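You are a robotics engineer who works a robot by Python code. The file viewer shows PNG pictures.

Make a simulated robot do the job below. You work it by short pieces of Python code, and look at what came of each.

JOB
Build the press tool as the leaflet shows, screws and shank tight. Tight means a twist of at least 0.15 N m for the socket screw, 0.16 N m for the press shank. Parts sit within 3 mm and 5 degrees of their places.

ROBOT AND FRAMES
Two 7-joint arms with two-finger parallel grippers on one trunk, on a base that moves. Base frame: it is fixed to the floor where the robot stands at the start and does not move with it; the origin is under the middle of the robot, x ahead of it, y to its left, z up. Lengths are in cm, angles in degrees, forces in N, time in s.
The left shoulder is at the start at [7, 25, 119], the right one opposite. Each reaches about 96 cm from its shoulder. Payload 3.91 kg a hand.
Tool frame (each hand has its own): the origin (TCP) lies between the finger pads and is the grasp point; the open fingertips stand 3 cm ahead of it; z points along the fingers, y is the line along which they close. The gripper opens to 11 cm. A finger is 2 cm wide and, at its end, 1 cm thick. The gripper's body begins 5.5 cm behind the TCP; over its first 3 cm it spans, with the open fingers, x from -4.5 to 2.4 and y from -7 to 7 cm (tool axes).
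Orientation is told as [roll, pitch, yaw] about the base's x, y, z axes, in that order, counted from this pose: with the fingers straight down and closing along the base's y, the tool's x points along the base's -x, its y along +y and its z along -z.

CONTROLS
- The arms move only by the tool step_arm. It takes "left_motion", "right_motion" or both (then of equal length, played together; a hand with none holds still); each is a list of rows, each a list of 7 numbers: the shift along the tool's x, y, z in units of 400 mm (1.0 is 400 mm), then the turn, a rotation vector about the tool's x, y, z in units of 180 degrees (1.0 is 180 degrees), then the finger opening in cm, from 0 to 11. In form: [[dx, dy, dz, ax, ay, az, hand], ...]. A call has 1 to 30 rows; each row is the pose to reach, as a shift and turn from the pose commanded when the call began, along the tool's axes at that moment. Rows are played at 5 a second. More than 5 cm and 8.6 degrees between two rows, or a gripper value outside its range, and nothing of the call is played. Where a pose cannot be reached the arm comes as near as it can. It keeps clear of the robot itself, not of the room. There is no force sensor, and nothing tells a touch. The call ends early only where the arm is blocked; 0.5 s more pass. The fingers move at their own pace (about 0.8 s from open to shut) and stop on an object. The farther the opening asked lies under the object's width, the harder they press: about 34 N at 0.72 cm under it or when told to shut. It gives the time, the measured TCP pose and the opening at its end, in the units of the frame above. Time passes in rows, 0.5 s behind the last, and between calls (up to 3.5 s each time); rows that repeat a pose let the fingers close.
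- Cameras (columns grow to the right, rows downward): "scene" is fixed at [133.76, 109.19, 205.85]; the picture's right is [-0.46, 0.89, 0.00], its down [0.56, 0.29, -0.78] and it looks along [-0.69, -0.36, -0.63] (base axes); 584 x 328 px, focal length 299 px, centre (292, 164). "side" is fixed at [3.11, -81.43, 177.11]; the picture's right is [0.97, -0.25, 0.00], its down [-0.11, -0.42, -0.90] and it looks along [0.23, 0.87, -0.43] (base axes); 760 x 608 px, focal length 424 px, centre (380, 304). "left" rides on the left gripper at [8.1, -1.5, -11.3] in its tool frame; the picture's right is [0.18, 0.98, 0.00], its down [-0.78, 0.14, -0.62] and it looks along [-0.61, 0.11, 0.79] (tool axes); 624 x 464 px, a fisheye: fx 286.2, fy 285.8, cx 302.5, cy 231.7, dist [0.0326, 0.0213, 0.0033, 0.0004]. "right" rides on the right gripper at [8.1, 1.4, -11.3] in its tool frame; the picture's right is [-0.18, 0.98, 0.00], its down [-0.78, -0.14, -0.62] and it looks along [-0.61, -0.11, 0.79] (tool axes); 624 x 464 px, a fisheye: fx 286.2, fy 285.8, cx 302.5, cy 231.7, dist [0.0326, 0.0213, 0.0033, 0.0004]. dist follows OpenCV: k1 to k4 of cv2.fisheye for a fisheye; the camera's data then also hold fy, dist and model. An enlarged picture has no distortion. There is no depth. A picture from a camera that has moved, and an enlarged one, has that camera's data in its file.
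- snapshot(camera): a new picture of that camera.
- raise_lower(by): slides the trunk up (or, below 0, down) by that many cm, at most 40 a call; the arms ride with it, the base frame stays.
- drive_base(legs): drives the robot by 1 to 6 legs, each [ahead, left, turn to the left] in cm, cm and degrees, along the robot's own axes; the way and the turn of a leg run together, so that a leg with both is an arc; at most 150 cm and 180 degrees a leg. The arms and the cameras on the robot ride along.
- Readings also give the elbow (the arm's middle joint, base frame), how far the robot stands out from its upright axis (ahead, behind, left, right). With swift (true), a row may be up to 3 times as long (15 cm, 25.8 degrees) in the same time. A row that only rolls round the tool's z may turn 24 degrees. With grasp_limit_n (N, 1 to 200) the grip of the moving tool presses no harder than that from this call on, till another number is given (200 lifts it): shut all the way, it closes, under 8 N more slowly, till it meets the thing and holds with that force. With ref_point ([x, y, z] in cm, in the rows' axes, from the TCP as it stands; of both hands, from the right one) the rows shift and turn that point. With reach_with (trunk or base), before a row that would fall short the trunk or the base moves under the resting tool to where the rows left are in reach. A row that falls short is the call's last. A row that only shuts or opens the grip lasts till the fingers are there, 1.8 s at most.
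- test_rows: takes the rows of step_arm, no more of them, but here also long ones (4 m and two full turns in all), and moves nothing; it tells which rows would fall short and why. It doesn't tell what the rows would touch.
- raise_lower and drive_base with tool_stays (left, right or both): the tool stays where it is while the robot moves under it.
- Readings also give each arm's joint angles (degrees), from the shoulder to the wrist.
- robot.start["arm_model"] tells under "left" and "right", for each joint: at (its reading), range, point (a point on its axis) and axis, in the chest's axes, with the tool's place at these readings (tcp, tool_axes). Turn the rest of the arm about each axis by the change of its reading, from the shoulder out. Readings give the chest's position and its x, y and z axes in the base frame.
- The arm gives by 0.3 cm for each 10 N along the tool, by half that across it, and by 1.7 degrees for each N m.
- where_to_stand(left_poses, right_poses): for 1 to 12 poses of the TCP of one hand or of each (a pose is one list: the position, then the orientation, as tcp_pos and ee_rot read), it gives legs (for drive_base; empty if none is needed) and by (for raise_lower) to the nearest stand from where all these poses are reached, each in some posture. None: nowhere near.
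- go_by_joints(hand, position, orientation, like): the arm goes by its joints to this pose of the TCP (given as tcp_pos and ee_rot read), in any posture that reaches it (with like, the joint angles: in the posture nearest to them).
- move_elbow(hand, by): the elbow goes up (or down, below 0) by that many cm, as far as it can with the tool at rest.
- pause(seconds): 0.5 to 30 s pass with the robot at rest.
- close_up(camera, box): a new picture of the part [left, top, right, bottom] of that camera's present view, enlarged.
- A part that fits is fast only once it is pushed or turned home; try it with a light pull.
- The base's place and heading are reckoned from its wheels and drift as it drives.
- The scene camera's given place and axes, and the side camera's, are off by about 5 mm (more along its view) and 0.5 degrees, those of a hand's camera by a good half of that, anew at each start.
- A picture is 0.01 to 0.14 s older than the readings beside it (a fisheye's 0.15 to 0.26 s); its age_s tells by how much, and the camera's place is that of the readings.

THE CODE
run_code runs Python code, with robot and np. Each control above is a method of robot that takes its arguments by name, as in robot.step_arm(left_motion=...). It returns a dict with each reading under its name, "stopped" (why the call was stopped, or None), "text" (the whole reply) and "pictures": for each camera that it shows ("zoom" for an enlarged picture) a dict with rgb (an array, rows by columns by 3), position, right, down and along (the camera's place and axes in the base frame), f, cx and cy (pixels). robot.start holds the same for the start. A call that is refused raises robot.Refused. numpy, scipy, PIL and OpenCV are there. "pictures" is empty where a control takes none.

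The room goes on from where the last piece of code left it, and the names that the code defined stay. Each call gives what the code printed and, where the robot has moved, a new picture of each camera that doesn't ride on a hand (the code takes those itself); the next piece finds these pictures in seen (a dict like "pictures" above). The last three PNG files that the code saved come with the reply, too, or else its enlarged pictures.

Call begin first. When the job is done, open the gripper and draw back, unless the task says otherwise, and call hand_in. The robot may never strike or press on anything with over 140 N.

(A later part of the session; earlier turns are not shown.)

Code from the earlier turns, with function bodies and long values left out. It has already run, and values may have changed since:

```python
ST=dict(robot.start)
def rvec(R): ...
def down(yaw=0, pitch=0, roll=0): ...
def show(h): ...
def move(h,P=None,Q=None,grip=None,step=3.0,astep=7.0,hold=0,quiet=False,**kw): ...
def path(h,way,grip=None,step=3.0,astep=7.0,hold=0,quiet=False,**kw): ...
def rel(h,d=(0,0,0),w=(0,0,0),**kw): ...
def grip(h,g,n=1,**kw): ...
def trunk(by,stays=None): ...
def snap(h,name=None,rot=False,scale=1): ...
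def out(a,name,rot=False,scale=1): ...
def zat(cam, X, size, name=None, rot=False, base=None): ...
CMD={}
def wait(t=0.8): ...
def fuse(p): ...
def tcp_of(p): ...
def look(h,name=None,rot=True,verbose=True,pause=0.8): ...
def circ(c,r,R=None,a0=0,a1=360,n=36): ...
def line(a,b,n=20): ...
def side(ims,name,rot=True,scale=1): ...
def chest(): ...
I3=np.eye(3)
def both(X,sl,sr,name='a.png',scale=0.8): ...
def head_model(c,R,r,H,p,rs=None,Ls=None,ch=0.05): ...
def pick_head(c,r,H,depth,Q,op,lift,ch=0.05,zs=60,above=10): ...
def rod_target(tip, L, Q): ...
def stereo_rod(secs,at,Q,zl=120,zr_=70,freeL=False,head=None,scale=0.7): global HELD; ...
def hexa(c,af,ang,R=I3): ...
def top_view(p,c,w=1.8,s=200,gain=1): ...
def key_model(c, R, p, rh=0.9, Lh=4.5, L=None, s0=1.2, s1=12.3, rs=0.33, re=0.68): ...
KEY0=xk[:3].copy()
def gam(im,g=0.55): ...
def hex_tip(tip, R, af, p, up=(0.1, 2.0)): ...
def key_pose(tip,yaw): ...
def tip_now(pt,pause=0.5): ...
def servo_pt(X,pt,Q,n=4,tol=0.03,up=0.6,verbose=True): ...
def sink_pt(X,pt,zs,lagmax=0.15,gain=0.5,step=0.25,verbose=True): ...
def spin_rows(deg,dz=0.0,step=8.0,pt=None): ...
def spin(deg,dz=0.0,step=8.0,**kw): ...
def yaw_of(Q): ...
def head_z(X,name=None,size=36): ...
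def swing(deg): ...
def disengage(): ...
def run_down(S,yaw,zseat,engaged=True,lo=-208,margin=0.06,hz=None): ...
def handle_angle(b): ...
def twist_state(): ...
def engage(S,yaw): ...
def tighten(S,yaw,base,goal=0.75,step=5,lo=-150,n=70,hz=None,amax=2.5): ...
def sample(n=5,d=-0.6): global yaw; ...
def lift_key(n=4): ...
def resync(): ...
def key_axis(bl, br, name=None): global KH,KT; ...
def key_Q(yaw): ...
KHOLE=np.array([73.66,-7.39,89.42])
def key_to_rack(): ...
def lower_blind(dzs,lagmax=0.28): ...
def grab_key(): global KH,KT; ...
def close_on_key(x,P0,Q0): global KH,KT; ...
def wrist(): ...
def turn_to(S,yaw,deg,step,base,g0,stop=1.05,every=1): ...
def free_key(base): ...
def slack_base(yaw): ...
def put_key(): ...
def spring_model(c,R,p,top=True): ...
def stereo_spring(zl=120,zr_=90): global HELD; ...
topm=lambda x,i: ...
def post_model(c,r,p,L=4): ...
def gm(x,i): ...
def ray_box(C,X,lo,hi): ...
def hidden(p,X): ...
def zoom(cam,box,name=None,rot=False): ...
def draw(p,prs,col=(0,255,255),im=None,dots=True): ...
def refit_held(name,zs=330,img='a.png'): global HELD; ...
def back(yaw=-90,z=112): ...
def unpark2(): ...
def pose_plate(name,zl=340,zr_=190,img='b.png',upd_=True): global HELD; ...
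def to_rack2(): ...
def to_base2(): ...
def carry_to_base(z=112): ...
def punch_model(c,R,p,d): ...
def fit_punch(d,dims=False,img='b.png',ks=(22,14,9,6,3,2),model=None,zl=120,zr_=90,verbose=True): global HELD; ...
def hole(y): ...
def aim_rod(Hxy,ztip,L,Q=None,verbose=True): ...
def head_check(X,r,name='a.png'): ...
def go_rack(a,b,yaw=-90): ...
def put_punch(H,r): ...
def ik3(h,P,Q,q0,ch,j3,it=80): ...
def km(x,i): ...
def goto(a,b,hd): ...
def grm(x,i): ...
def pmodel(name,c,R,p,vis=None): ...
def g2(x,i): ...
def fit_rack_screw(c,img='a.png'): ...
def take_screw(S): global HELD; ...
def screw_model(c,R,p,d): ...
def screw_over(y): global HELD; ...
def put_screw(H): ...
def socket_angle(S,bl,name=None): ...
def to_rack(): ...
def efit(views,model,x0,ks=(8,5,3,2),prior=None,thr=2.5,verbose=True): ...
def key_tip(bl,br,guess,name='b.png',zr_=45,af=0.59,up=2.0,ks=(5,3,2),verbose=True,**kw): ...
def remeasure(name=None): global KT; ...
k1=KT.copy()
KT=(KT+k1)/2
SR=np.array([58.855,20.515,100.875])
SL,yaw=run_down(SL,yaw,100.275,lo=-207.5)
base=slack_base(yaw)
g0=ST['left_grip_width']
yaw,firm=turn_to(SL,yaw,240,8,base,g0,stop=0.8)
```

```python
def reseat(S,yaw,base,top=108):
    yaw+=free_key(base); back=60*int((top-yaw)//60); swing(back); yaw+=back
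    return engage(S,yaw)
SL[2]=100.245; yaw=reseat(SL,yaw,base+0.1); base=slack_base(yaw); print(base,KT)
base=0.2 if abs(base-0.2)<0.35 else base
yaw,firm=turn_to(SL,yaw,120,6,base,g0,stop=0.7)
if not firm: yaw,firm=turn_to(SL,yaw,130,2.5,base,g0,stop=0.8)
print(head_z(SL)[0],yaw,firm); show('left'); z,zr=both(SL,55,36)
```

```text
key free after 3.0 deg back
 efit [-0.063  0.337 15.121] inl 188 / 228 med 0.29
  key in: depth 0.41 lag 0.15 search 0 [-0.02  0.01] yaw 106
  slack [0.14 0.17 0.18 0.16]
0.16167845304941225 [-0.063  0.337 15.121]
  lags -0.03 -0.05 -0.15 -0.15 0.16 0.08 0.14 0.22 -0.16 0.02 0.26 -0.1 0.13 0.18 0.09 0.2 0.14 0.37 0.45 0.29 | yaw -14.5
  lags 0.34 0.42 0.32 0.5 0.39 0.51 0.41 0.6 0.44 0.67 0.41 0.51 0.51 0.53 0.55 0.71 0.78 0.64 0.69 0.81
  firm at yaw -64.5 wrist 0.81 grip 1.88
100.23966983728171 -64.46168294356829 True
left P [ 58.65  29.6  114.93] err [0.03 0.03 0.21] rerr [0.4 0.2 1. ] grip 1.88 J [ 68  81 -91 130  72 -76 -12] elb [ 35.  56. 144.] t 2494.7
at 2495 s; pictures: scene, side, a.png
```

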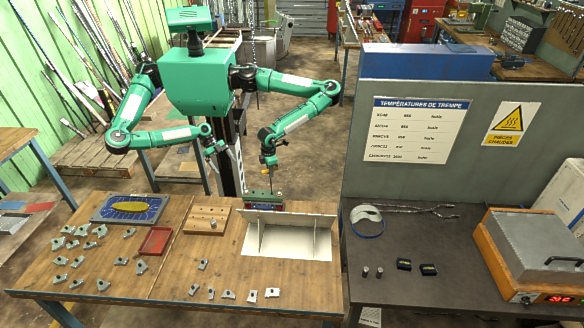

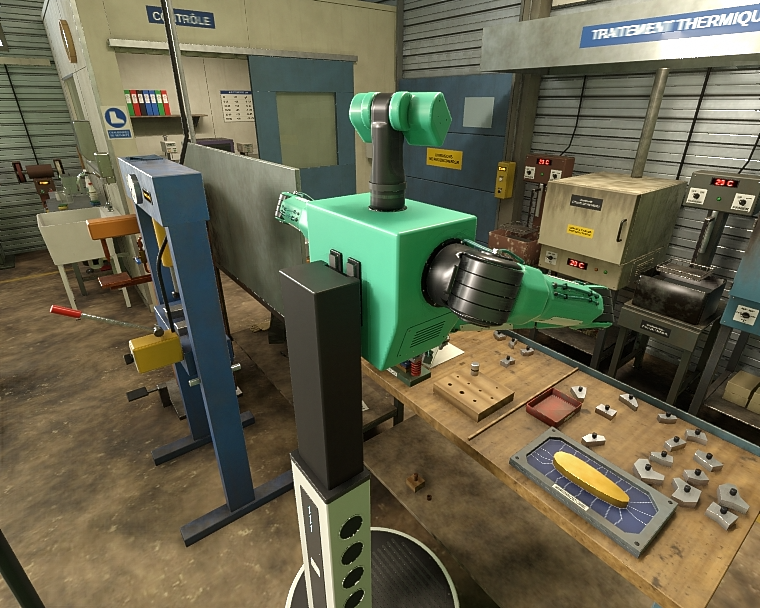

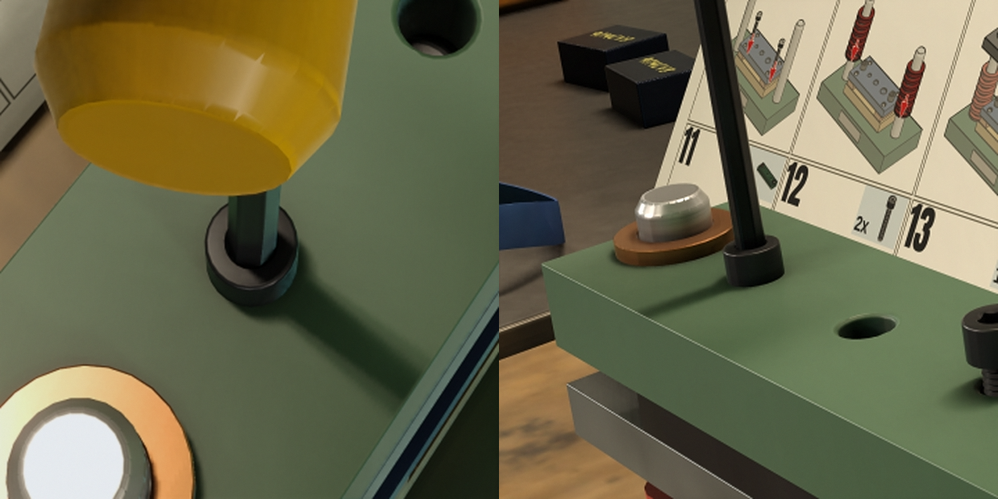

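```python
yaw,firm=turn_to(SL,yaw,16,2,base,g0,stop=1.05); print(yaw)
yaw+=free_key(base); rel('left',(0,0,1.5),step=0.7,quiet=True); swing(90-yaw); yaw=90
move('left',CMD['left'][0]+np.r_[(SR-SL)[:2],0],step=1.5,quiet=True); bl=remeasure('b.png')
SR[2]=100.855; yaw=engage(SR,90); z,zr=both(SR,55,40); print(head_z(SR)[0]); show('left')
```

```text
lags 0.48 0.81 0.53 0.63 0.84 0.63 0.86 0.65 | yaw -80.5
-80.46168294356829
  key free after 3.0 deg back
 efit [-0.094  0.359 15.12 ] inl 162 / 228 med 0.45
 efit [-0.075  0.354 15.118] inl 148 / 228 med 0.52
  key in: depth 0.40 lag 0.16 search 0 [0.02 0.02] yaw 90
100.83439942372802
left P [ 59.15  20.4  115.56] err [-0.03  0.05  0.17] rerr [ 0.2 -0.  -0.1] grip 1.87 J [ 70  68 -91 134  71 -82 157] elb [ 43.  53. 141.] t 2528.9
at 2529 s; pictures: scene, side, b.png, a.png
```

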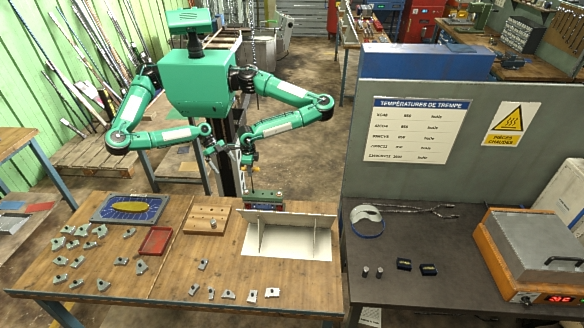

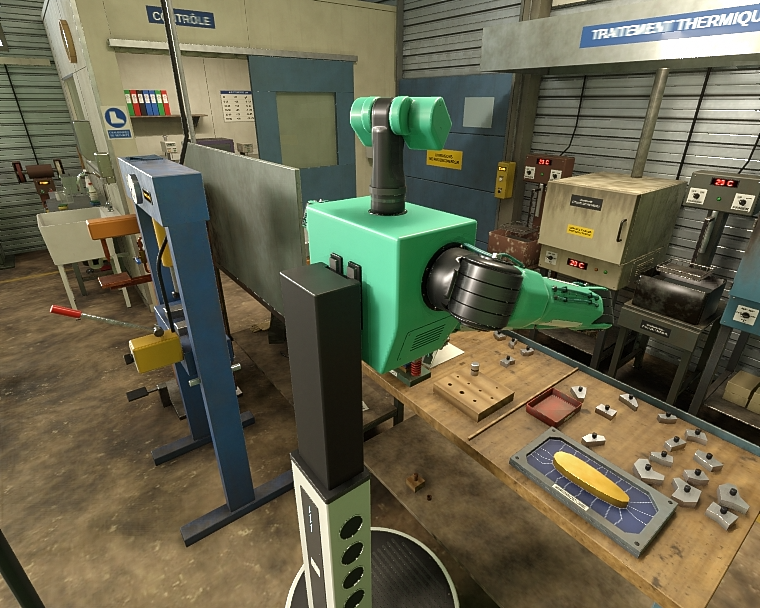

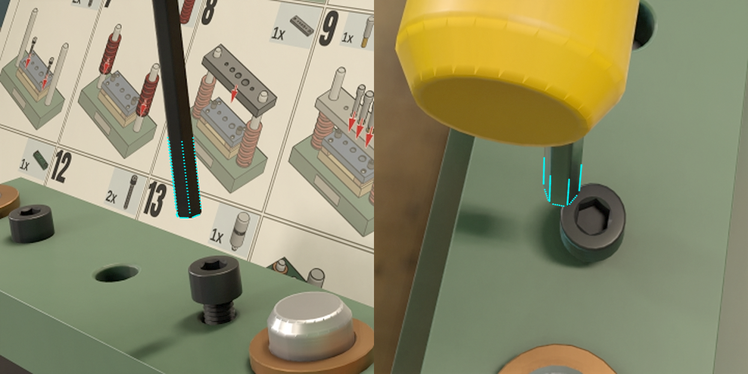

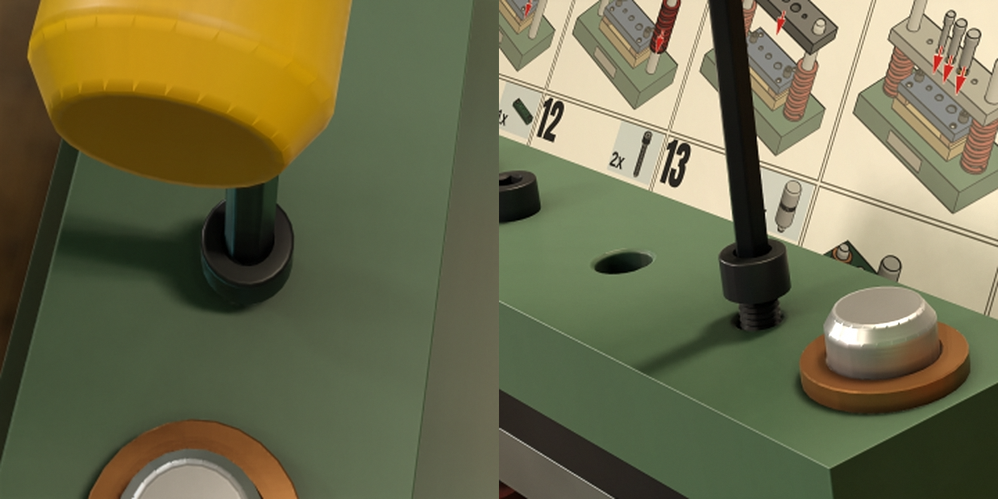

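```python
SR[2]=100.84
SR,yaw=run_down(SR,yaw,100.255,lo=-207.5); print(SR,yaw); z,zr=both(SR,55,36)
```

```text
turned 298 to yaw -208; head 100.730 expected 100.737 grip 1.87 J7 -139
 efit [-0.107  0.44  15.118] inl 169 / 228 med 0.47
  key in: depth 0.43 lag 0.13 search 0 [-0.01 -0.  ] yaw 96
 turned 303 to yaw -208; head 100.627 expected 100.628 grip 1.87 J7 -140
 efit [-0.137  0.575 15.1  ] inl 188 / 228 med 0.28
  key in: depth 0.41 lag 0.15 search 0 [-0.02  0.01] yaw 96
 turned 303 to yaw -208; head 100.520 expected 100.522 grip 1.87 J7 -139
 efit [-0.12   0.662 15.091] inl 179 / 228 med 0.48
  key in: depth 0.41 lag 0.15 search 0 [-0.02 -0.  ] yaw 96
 turned 303 to yaw -208; head 100.421 expected 100.416 grip 1.87 J7 -140
 efit [-0.088  0.745 15.082] inl 166 / 228 med 0.43
  key in: depth 0.41 lag 0.15 search 0 [-0.01 -0.  ] yaw 96
 turned 298 to yaw -203; head 100.305 expected 100.315 grip 1.87 J7 -134
 efit [-0.074  0.894 15.088] inl 186 / 228 med 0.5
  key in: depth 0.42 lag 0.14 search 0 [0.04 0.  ] yaw 40
[ 58.855  20.515 100.31 ] 40.35294608430269
at 2658 s; pictures: scene, side, a.png
```

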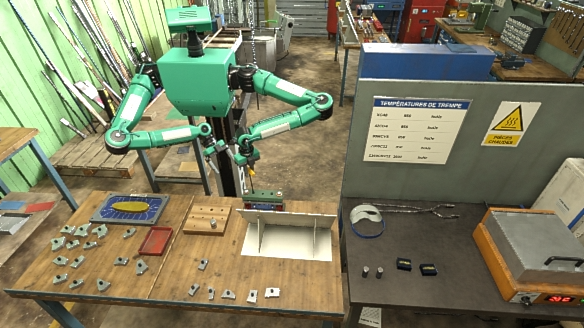

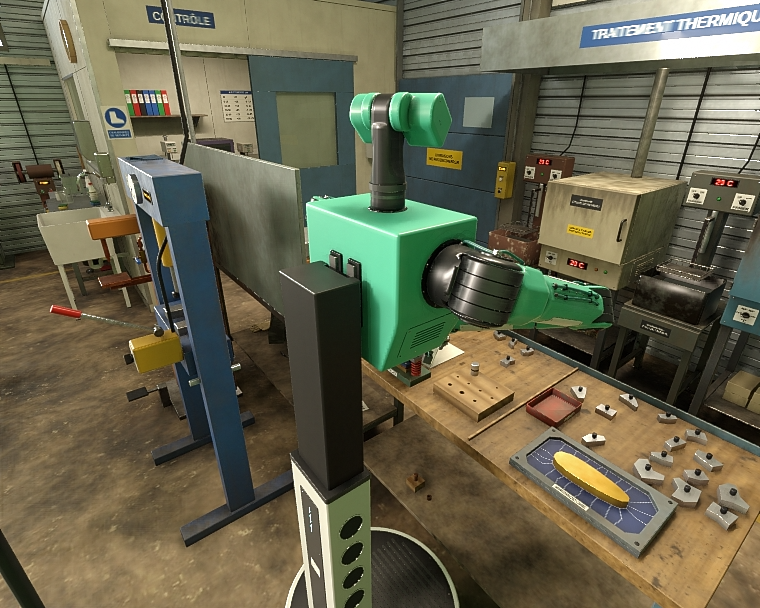

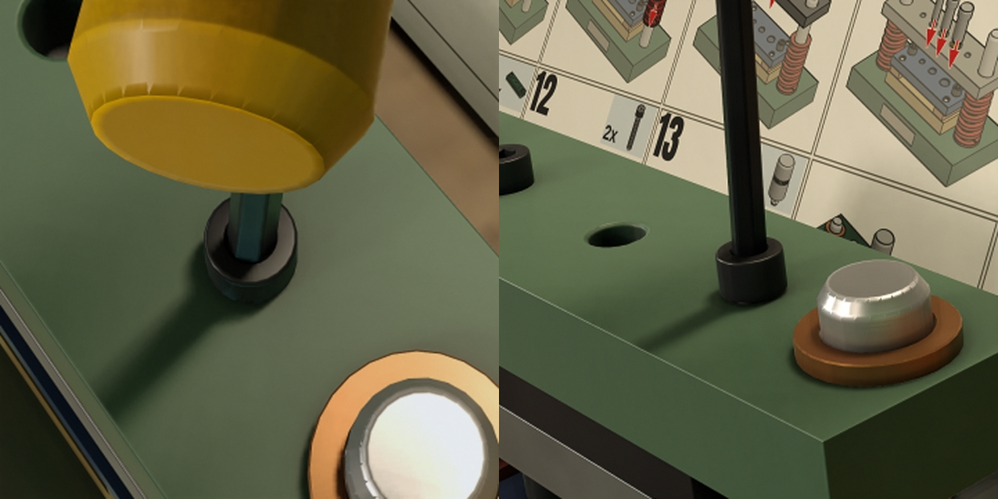

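```python
ty=CMD['left'][1][:,1].copy(); ty[2]=0
rel('left',ty*1.05,step=0.15,quiet=True,tol=(1,3)); wait(0.5); b=look('left',verbose=False); P0,Q0=tcp_of(b); print((P0-CMD['left'][0]),rvec(Q0@CMD['left'][1].T))
rel('left',-ty*0.2,step=0.1,quiet=True,tol=(1,3)); KT=KT-[0,0.85,0]
yaw+=free_key(0.15); rel('left',(0,0,0.8),step=0.5,quiet=True); remeasure('a.png'); show('left')
```

```text
[0.011 0.    0.174] [ 0.005 -0.347  0.001]
  key free after 3.0 deg back
 efit [-0.046  0.065 15.039] inl 200 / 228 med 0.5
left P [ 58.81  20.11 116.86] err [-0.03 -0.17  0.  ] rerr [ 0.4 -0.2 -0.1] grip 1.87 J [ 75  68 -95 134  72 -81 111] elb [ 43.  53. 143.] t 2667.9
at 2668 s; pictures: scene, side, a.png
```

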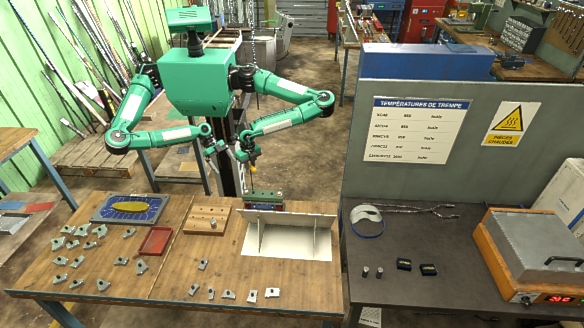

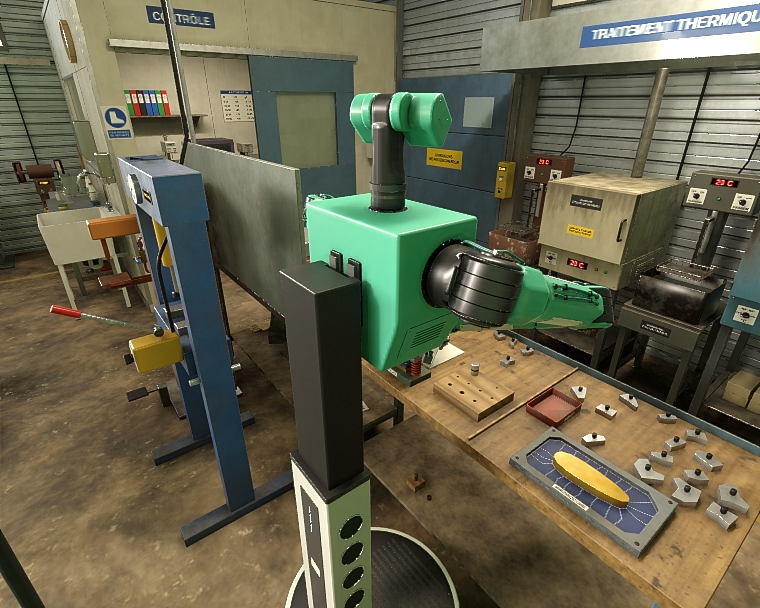

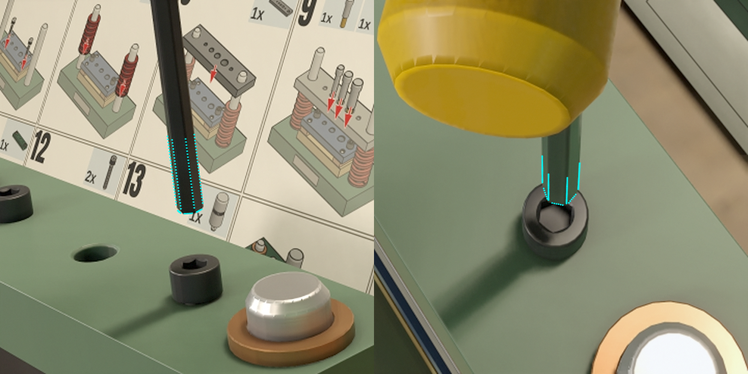

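```python
swing(-3); yaw-=3; yaw=engage(SR,yaw); base=0.2; g0=ST['left_grip_width']
yaw,firm=turn_to(SR,yaw,244,12,base,g0,stop=0.7); print(head_z(SR)[0])
if not firm:
    SR[2]=100.235; yaw=reseat(SR,yaw,base+0.1,top=100); base=slack_base(yaw); print(base,KT)
    base=0.17 if abs(base-0.17)<0.35 else base
    yaw,firm=turn_to(SR,yaw,114,6,base,g0,stop=0.7)
    if not firm: yaw,firm=turn_to(SR,yaw,66,2.5,base,g0,stop=1.0)
print(head_z(SR)[0],yaw,firm); show('left'); z,zr=both(SR,55,36)
```

```text
efit [-0.051  0.065 15.043] inl 168 / 228 med 0.52
  key in: depth 0.42 lag 0.14 search 0 [ 0.01 -0.  ] yaw 40
  lags -0.14 0.02 -0.15 0.01 -0.25 -0.2 -0.03 -0.22 0.13 -0.23 -0.09 0.05 0.21 -0.09 -0.01 0.07 0.22 0.05 -0.24 -0.14 0.17 | yaw -203.6
100.23711727351025
  key free after 3.0 deg back
 efit [-0.075  0.094 15.045] inl 187 / 228 med 0.43
  key in: depth 0.42 lag 0.14 search 0 [ 0.01 -0.01] yaw 99
  slack [0.16 0.18 0.13 0.09]
0.14069997747585325 [-0.075  0.094 15.045]
  lags -0.02 -0.04 -0.07 -0.04 -0.14 0.11 0.06 0.09 0.12 0.19 -0.1 0.2 0.13 0.32 0.12 0.36 0.33 0.57 0.34 | yaw -14.6
  lags 0.52 0.28 0.47 0.77 0.49 0.56 0.53 0.52 0.61 0.66 0.59 0.74 0.62 0.56 0.74 0.58 0.72 0.68 0.65 0.6 0.73 0.69 0.84 0.75 0.74 0.79 0.75 | yaw -80.6
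100.19502596691167 -80.64705391569731 False
left P [ 58.64  20.38 114.92] err [0.08 0.04 0.41] rerr [-0.1 -0.4  0.9] grip 1.88 J [  87   67 -110  134   72  -75  -10] elb [ 44.  53. 144.] t 2796.7
at 2797 s; pictures: scene, side, a.png
```

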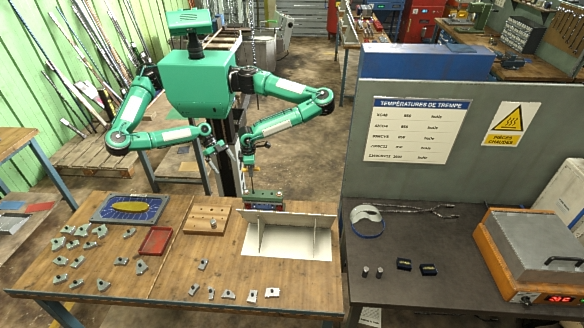

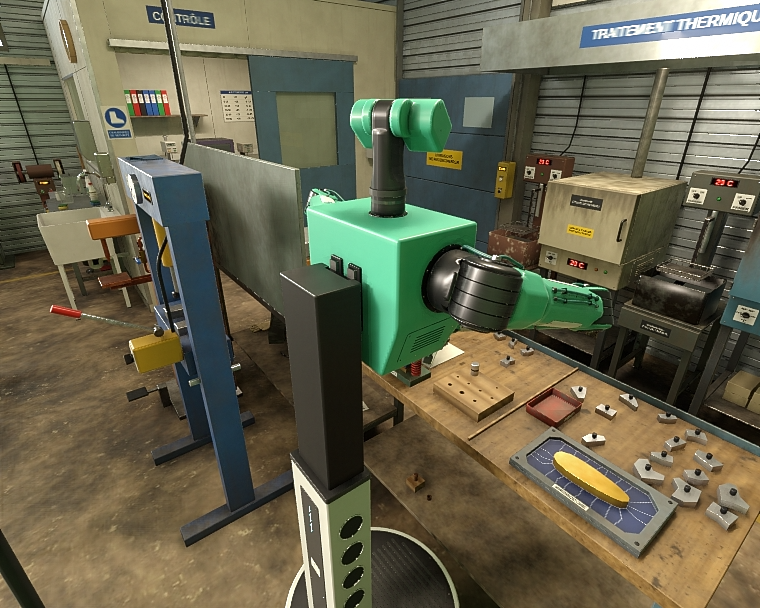

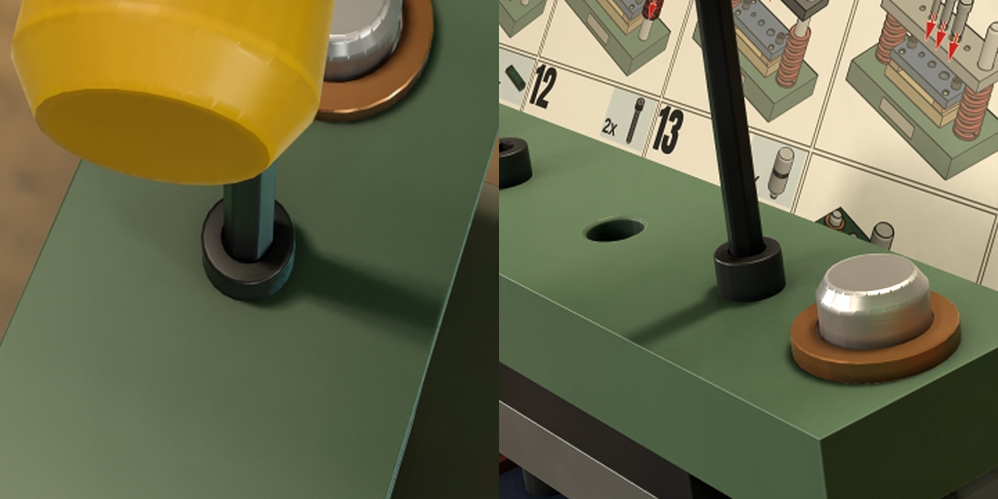

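```python
yaw+=free_key(base); rel('left',(0,0,1.5),step=0.7,quiet=True); swing(-90-yaw); resync(); bl=remeasure(); br=look('right',pause=0,verbose=False); key_axis(bl,br)
put_key(); show('left')
```

```text
key free after 3.0 deg back
 efit [ 0.015  0.161 15.029] inl 143 / 228 med 0.45
 efit [-0.099 -0.001] inl 93 / 137 med 0.52
 KH [-0.099  0.04  -0.001] KT [ 0.015  0.161 15.029] lean [0.436 0.46 ]
Traceback (most recent call last):
  File "code218", line 2, in <module>
    put_key(); show('left')
    ~~~~~~~^^
  File "code206", line 3, in to_rack
    def to_rack(): path('right',[((52,-4,106),down(48,-36)),((56,-18,103.5),OBSR[1])],step=3,quiet=True); upd(robot.move_elbow(hand='right',by=float(131-toW(ST['right_elbow'])[2])))
                   ~~~~^^^^^^^^^^^^^^^^^^^^^^^^^^^^^^^^^^^^^^^^^^^^^^^^^^^^^^^^^^^^^^^^^^^^^^^^^^^^^^^^^
RuntimeError: test: right hand would fall short: row 2, 3, 4, 5, 6, 7, 8, 9 (row 2: joint 5 at its end (1 is at the shoulder); short by 0.3 cm and 0.0 degrees; another posture of the arm reaches the last pose; with reach_with the robot looks for a place from which the rows are in reach)
at 2806 s; pictures: scene, side, 8463_zoom.png, 8464_zoom.png, 8465_zoom.png
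```

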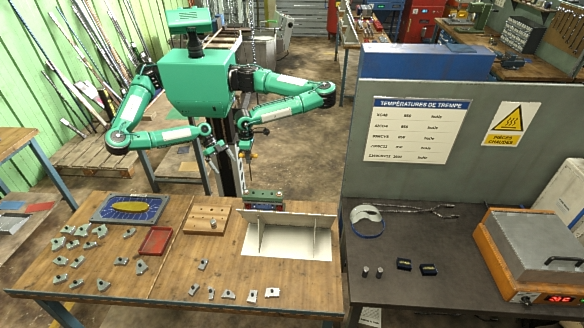

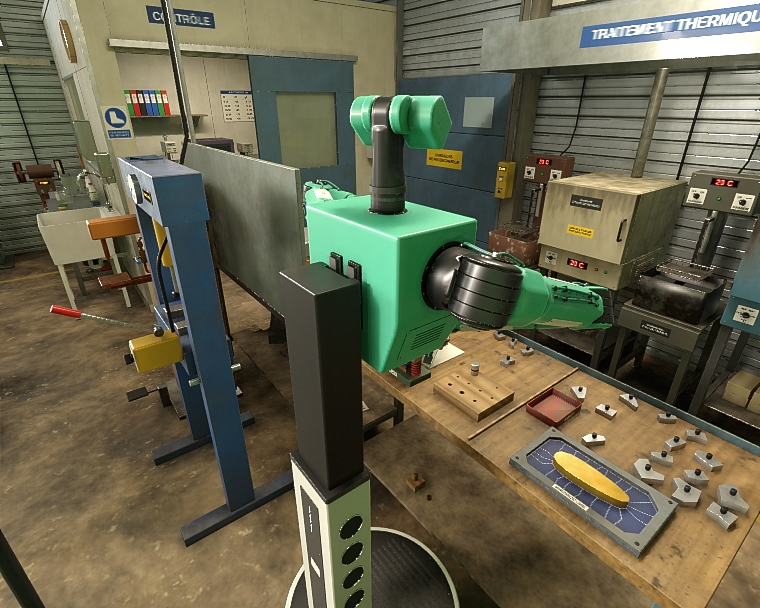

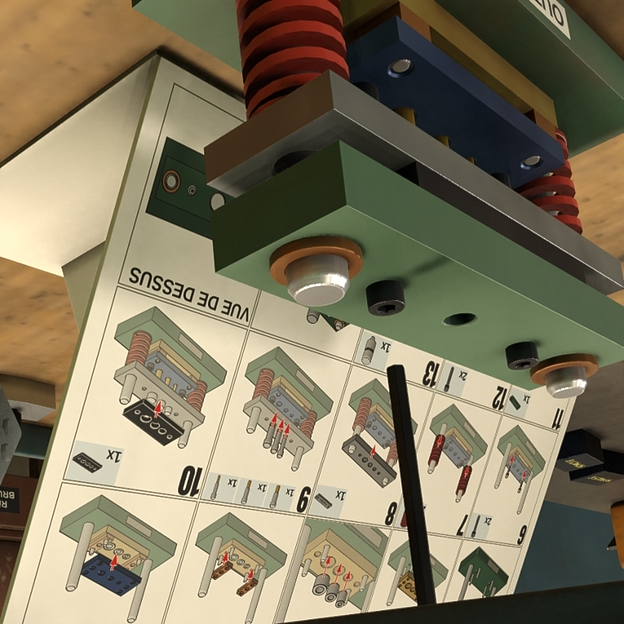

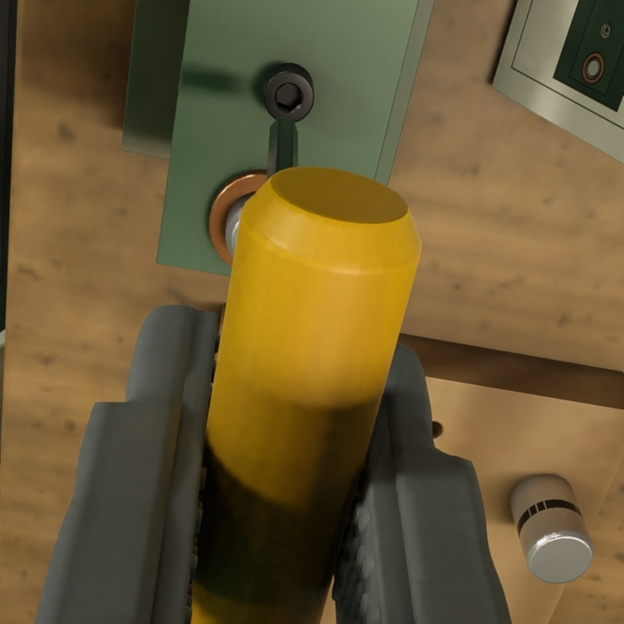

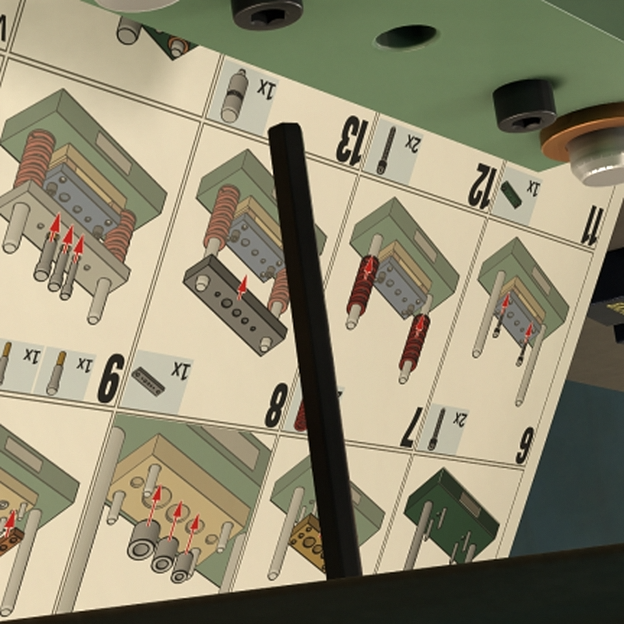

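```python
print(chest()[0]); move('left',(61,24,121),step=1.5,quiet=True); trunk(140-chest()[0][2],stays='both'); resync()
put_key(); show('left')
```

```text
[ 20.259  -8.047 146.61 ]
left P [ 61.03  23.94 121.02] err [ 0.03 -0.06  0.02] rerr [ 0.   0.1 -0. ] grip 1.89 J [ 100   73 -100  133   91  -88  -30] elb [ 40.  54. 142.] t 2809.6
right P [ 48.58   3.89 110.45] err [-0.42 -0.11 -0.05] rerr [-0.1  0.2 -0.1] grip 11.0 J [  77    4 -110  133 -152   76  -98] elb [ 66. -34. 130.] t 2809.6
 efit [73.704 -7.441  0.394] inl 21 / 36 med 0.72
[ 0.092  0.037 -2.435]
left P [ 73.7   -7.33 104.82] err [-0.01 -0.08  0.  ] rerr [-0.1  0.1 -0.2] grip 1.89 J [  82   18 -104   96   81  -74  -11] elb [ 65.  28. 134.] t 2824.5
at 2825 s; pictures: scene, side, a.png
```

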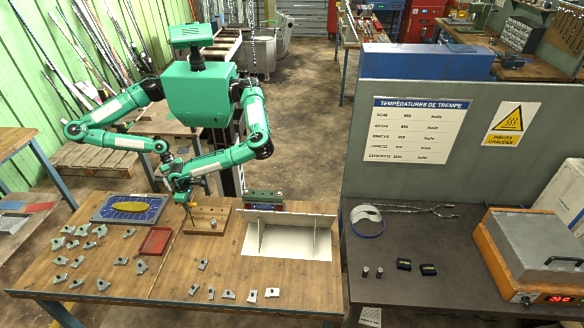

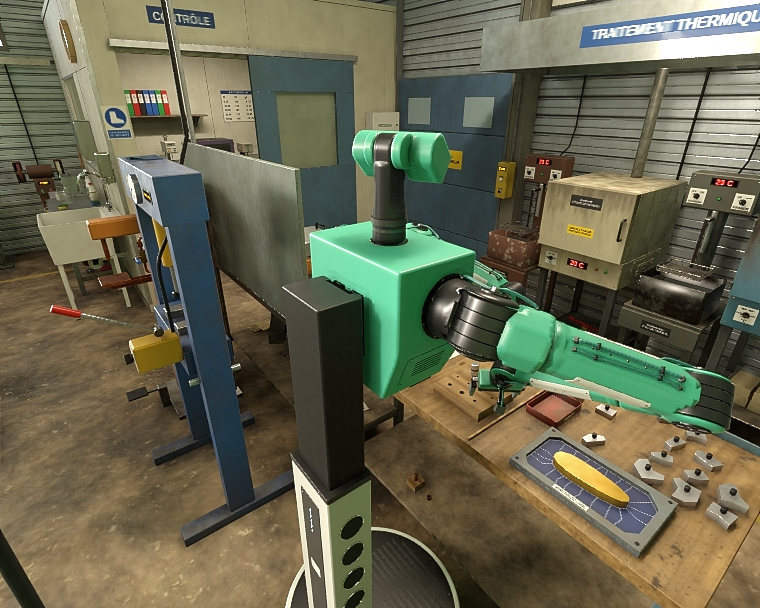

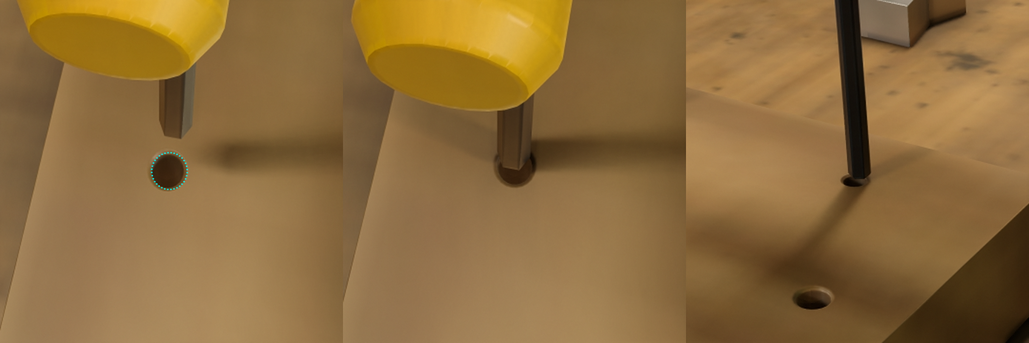

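```python
def tip_vs_hole():
    b=snap('left'); br=snap('right'); P0,Q0=tcp_of(b); z=zat('left',KHOLE+[0,0,.3],55,base=b); zr=zat('right',KHOLE+[0,0,.5],35,base=br); return b,br,z,zr,P0,Q0
b,br,z,zr,P0,Q0=tip_vs_hole(); t=P0+Q0@KT
hx=lambda t:[line(t+v,t+w,6) for v,w in zip(hex_tip(t,Q0,.59,z)[0],np.roll(hex_tip(t,Q0,.59,z)[0],1,0))]
side([draw(p,hx(t)+[circ([73.704,-7.441,89.42],.39)]) for p in (z,zr)],'a.png'); print(t)
```

```text
[73.714 -7.455 89.823]
at 2825 s; pictures: a.png
```

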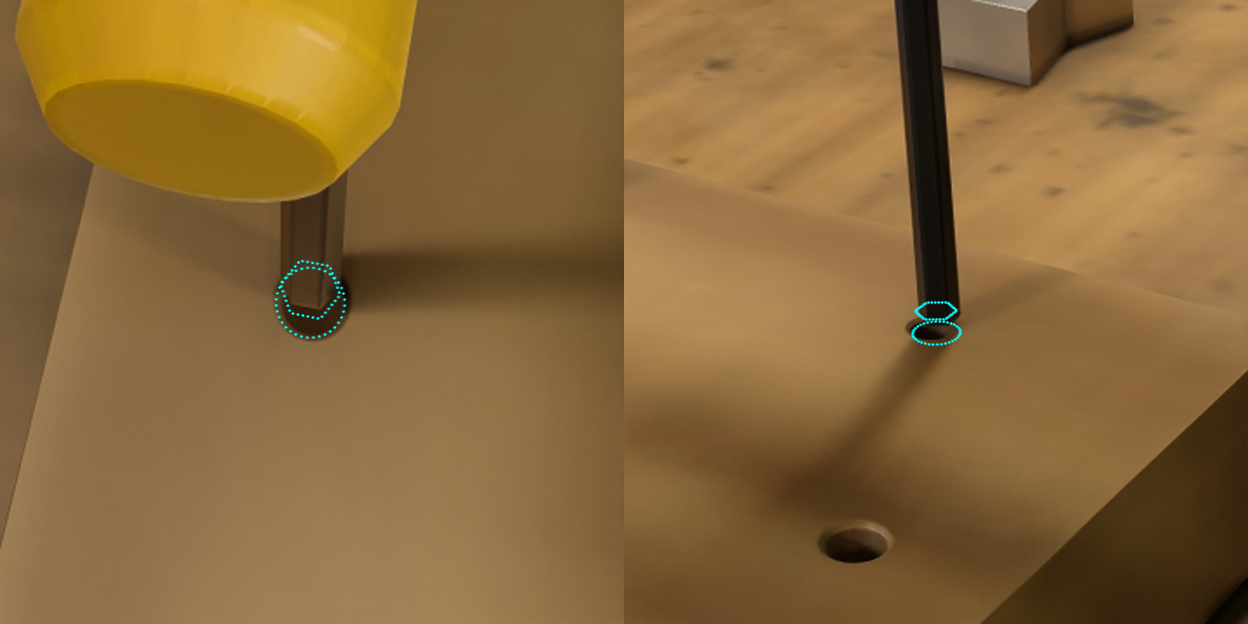

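```python
t0=CMD['left'][0]+[-0.02,0.14,-0.15]; path('left',[(t0+[0,0,0.8],CMD['left'][1]),(t0,CMD['left'][1])],step=0.4,quiet=True); wait()
b,br,z,zr,P0,Q0=tip_vs_hole(); print(P0+Q0@KT); side([z,zr],'a.png')
```

```text
[73.753 -7.318 89.586]
at 2827 s; pictures: scene, side, a.png
```

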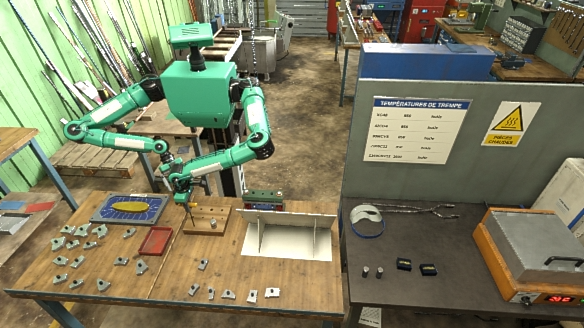

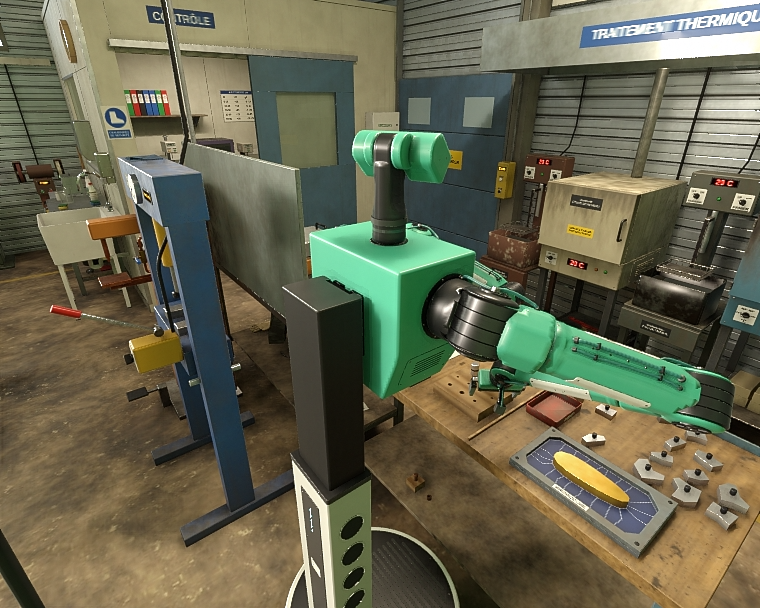

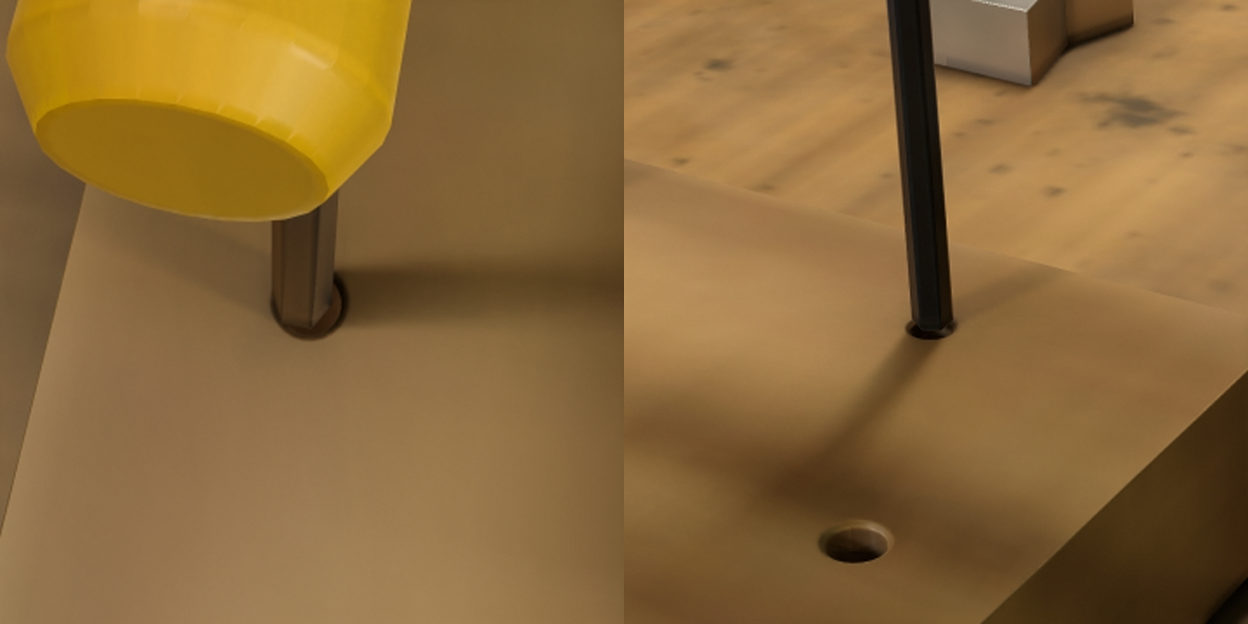

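```python
rel('left',(-0.05,0,0),step=0.1,quiet=True); wait(0.5)
ok=lower_blind([0.35,0.35,0.9,0.8,0.3]); P0,Q0=tcp_of(snap('left')); print(ok,P0+Q0@KT)
if (P0+Q0@KT)[2]<87.15:
    grip('left',4.0,quiet=True); wait(0.7); rel('left',(0,0,3),step=0.6,quiet=True); rel('left',(0,0,5),step=1.5,quiet=True); wait()
z=zat('left',KEY0,200); zr=zat('right',KEY0-[0,0,6],190); side([z,zr],'a.png',scale=0.8)
```

```text
down 0.35 lag -0.01
  down 0.70 lag 0.01
  down 1.60 lag 0.11
  down 2.40 lag 0.08
  down 2.70 lag 0.04
True [73.786 -7.281 86.93 ]
at 2838 s; pictures: scene, side, a.png
```

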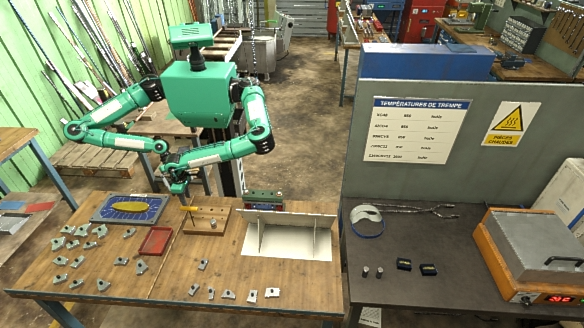

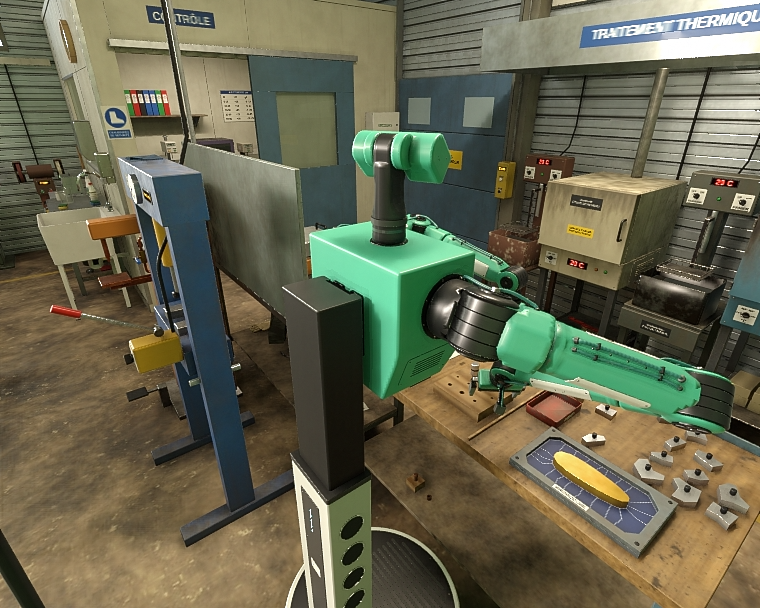

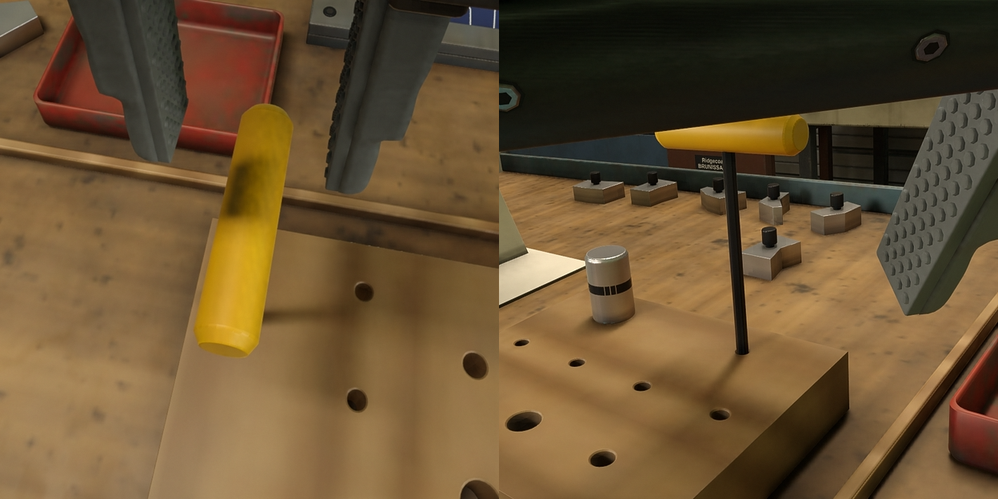

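```python
move('left',(73.8,3.5,110),down(-90),step=2,grip=5.0,quiet=True); move('left',(73.8,3.2,102),step=1.5,quiet=True)
bl=look('left'); br=look('right',pause=0); c=np.array([73.77,2.58,93.84])
vs=[zat('left',c-[0,0,2],95,base=bl),zat('right',c-[0,0,2],55,base=br)]
mod=lambda x,i:head_model(x[:3],I3,x[3],x[4],vs[i],ch=0.2)
x=efit(vs,mod,[*c,1.4,4.4],ks=(20,14,9,6,3,2),prior=[1,1,1,.3,.3]); SHK=x
side([draw(p,mod(x,i)) for i,p in enumerate(vs)],'a.png'); print(tcp_of(bl)[0],fuse(bl)[0])
```

```text
leaflet not in view
 located right 34 marks, px 0.03 shift [-0.04 -0.01 -0.02  0.03 -0.07 -0.07]
 efit [73.664  2.55  94.101  1.358  4.54 ] inl 75 / 120 med 0.58
[ 73.858   3.015 101.99 ] [ 73.858   3.015 101.99 ]
at 2843 s; pictures: scene, side, a.png
```

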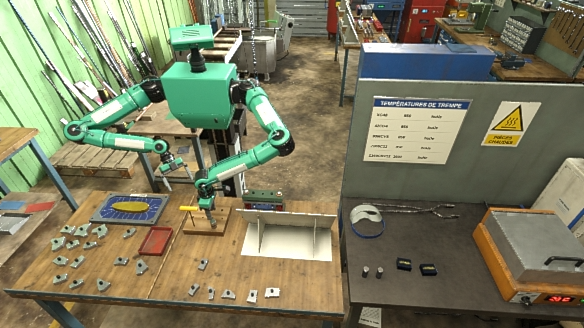

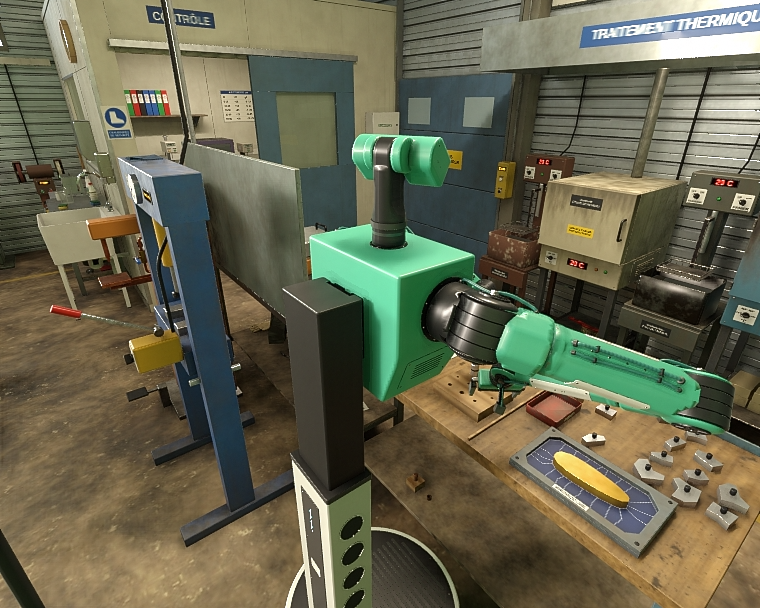

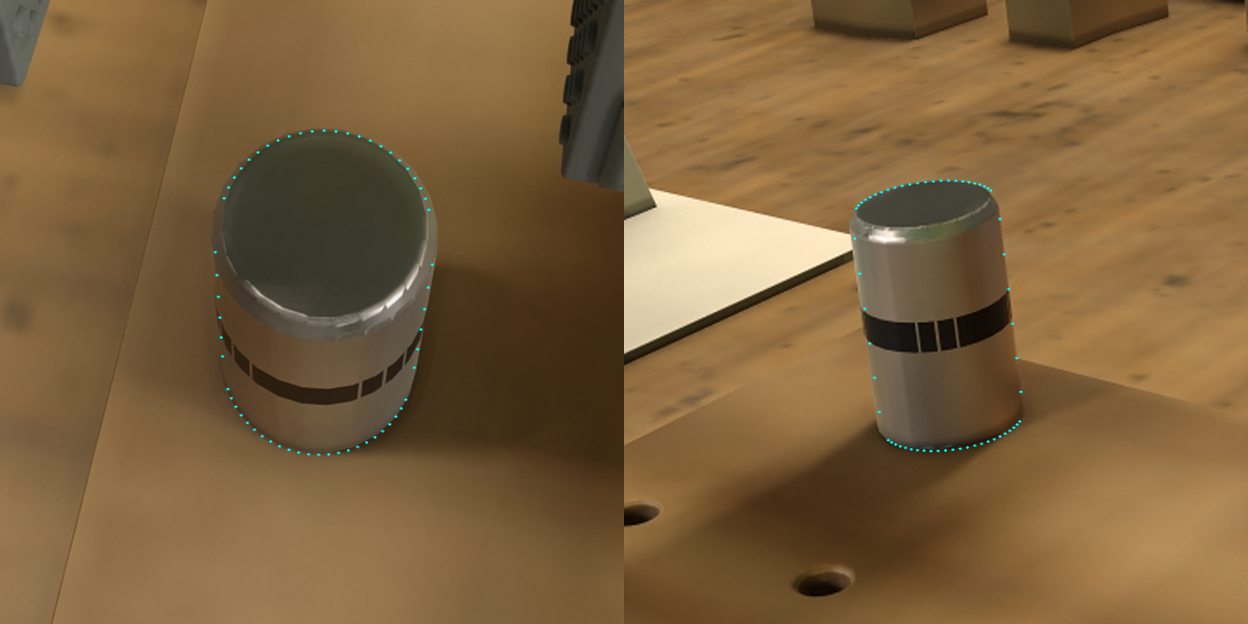

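```python
HELD=pick_head((73.68,2.58,94.05),1.38,4.55,3.0,down(-90),5.0,4.0,ch=0.2,zs=120,above=6)
z=zat('right',np.array([73.7,0,96]),130); out(z['rgb'],'a.png',rot=True)
```

```text
efit [73.692  2.615] inl 39 / 60 med 0.55
 to go [-0.03  0.19 -3.93]
left P [73.69  2.7  94.09] err [ 0.04 -0.07 -0.03] rerr [-0.1  0.2 -0.2] grip 2.74 J [  74   28 -109   95   72  -66  -18] elb [ 61.  34. 129.] t 2849.2
left P [73.73  2.58 98.03] err [ 0.07 -0.18 -0.09] rerr [ 0.1 -0.  -0.2] grip 2.74 J [  78   30 -108   98   75  -68  -17] elb [ 62.  35. 131.] t 2850.8
at 2852 s; pictures: scene, side, b.png, a.png
```

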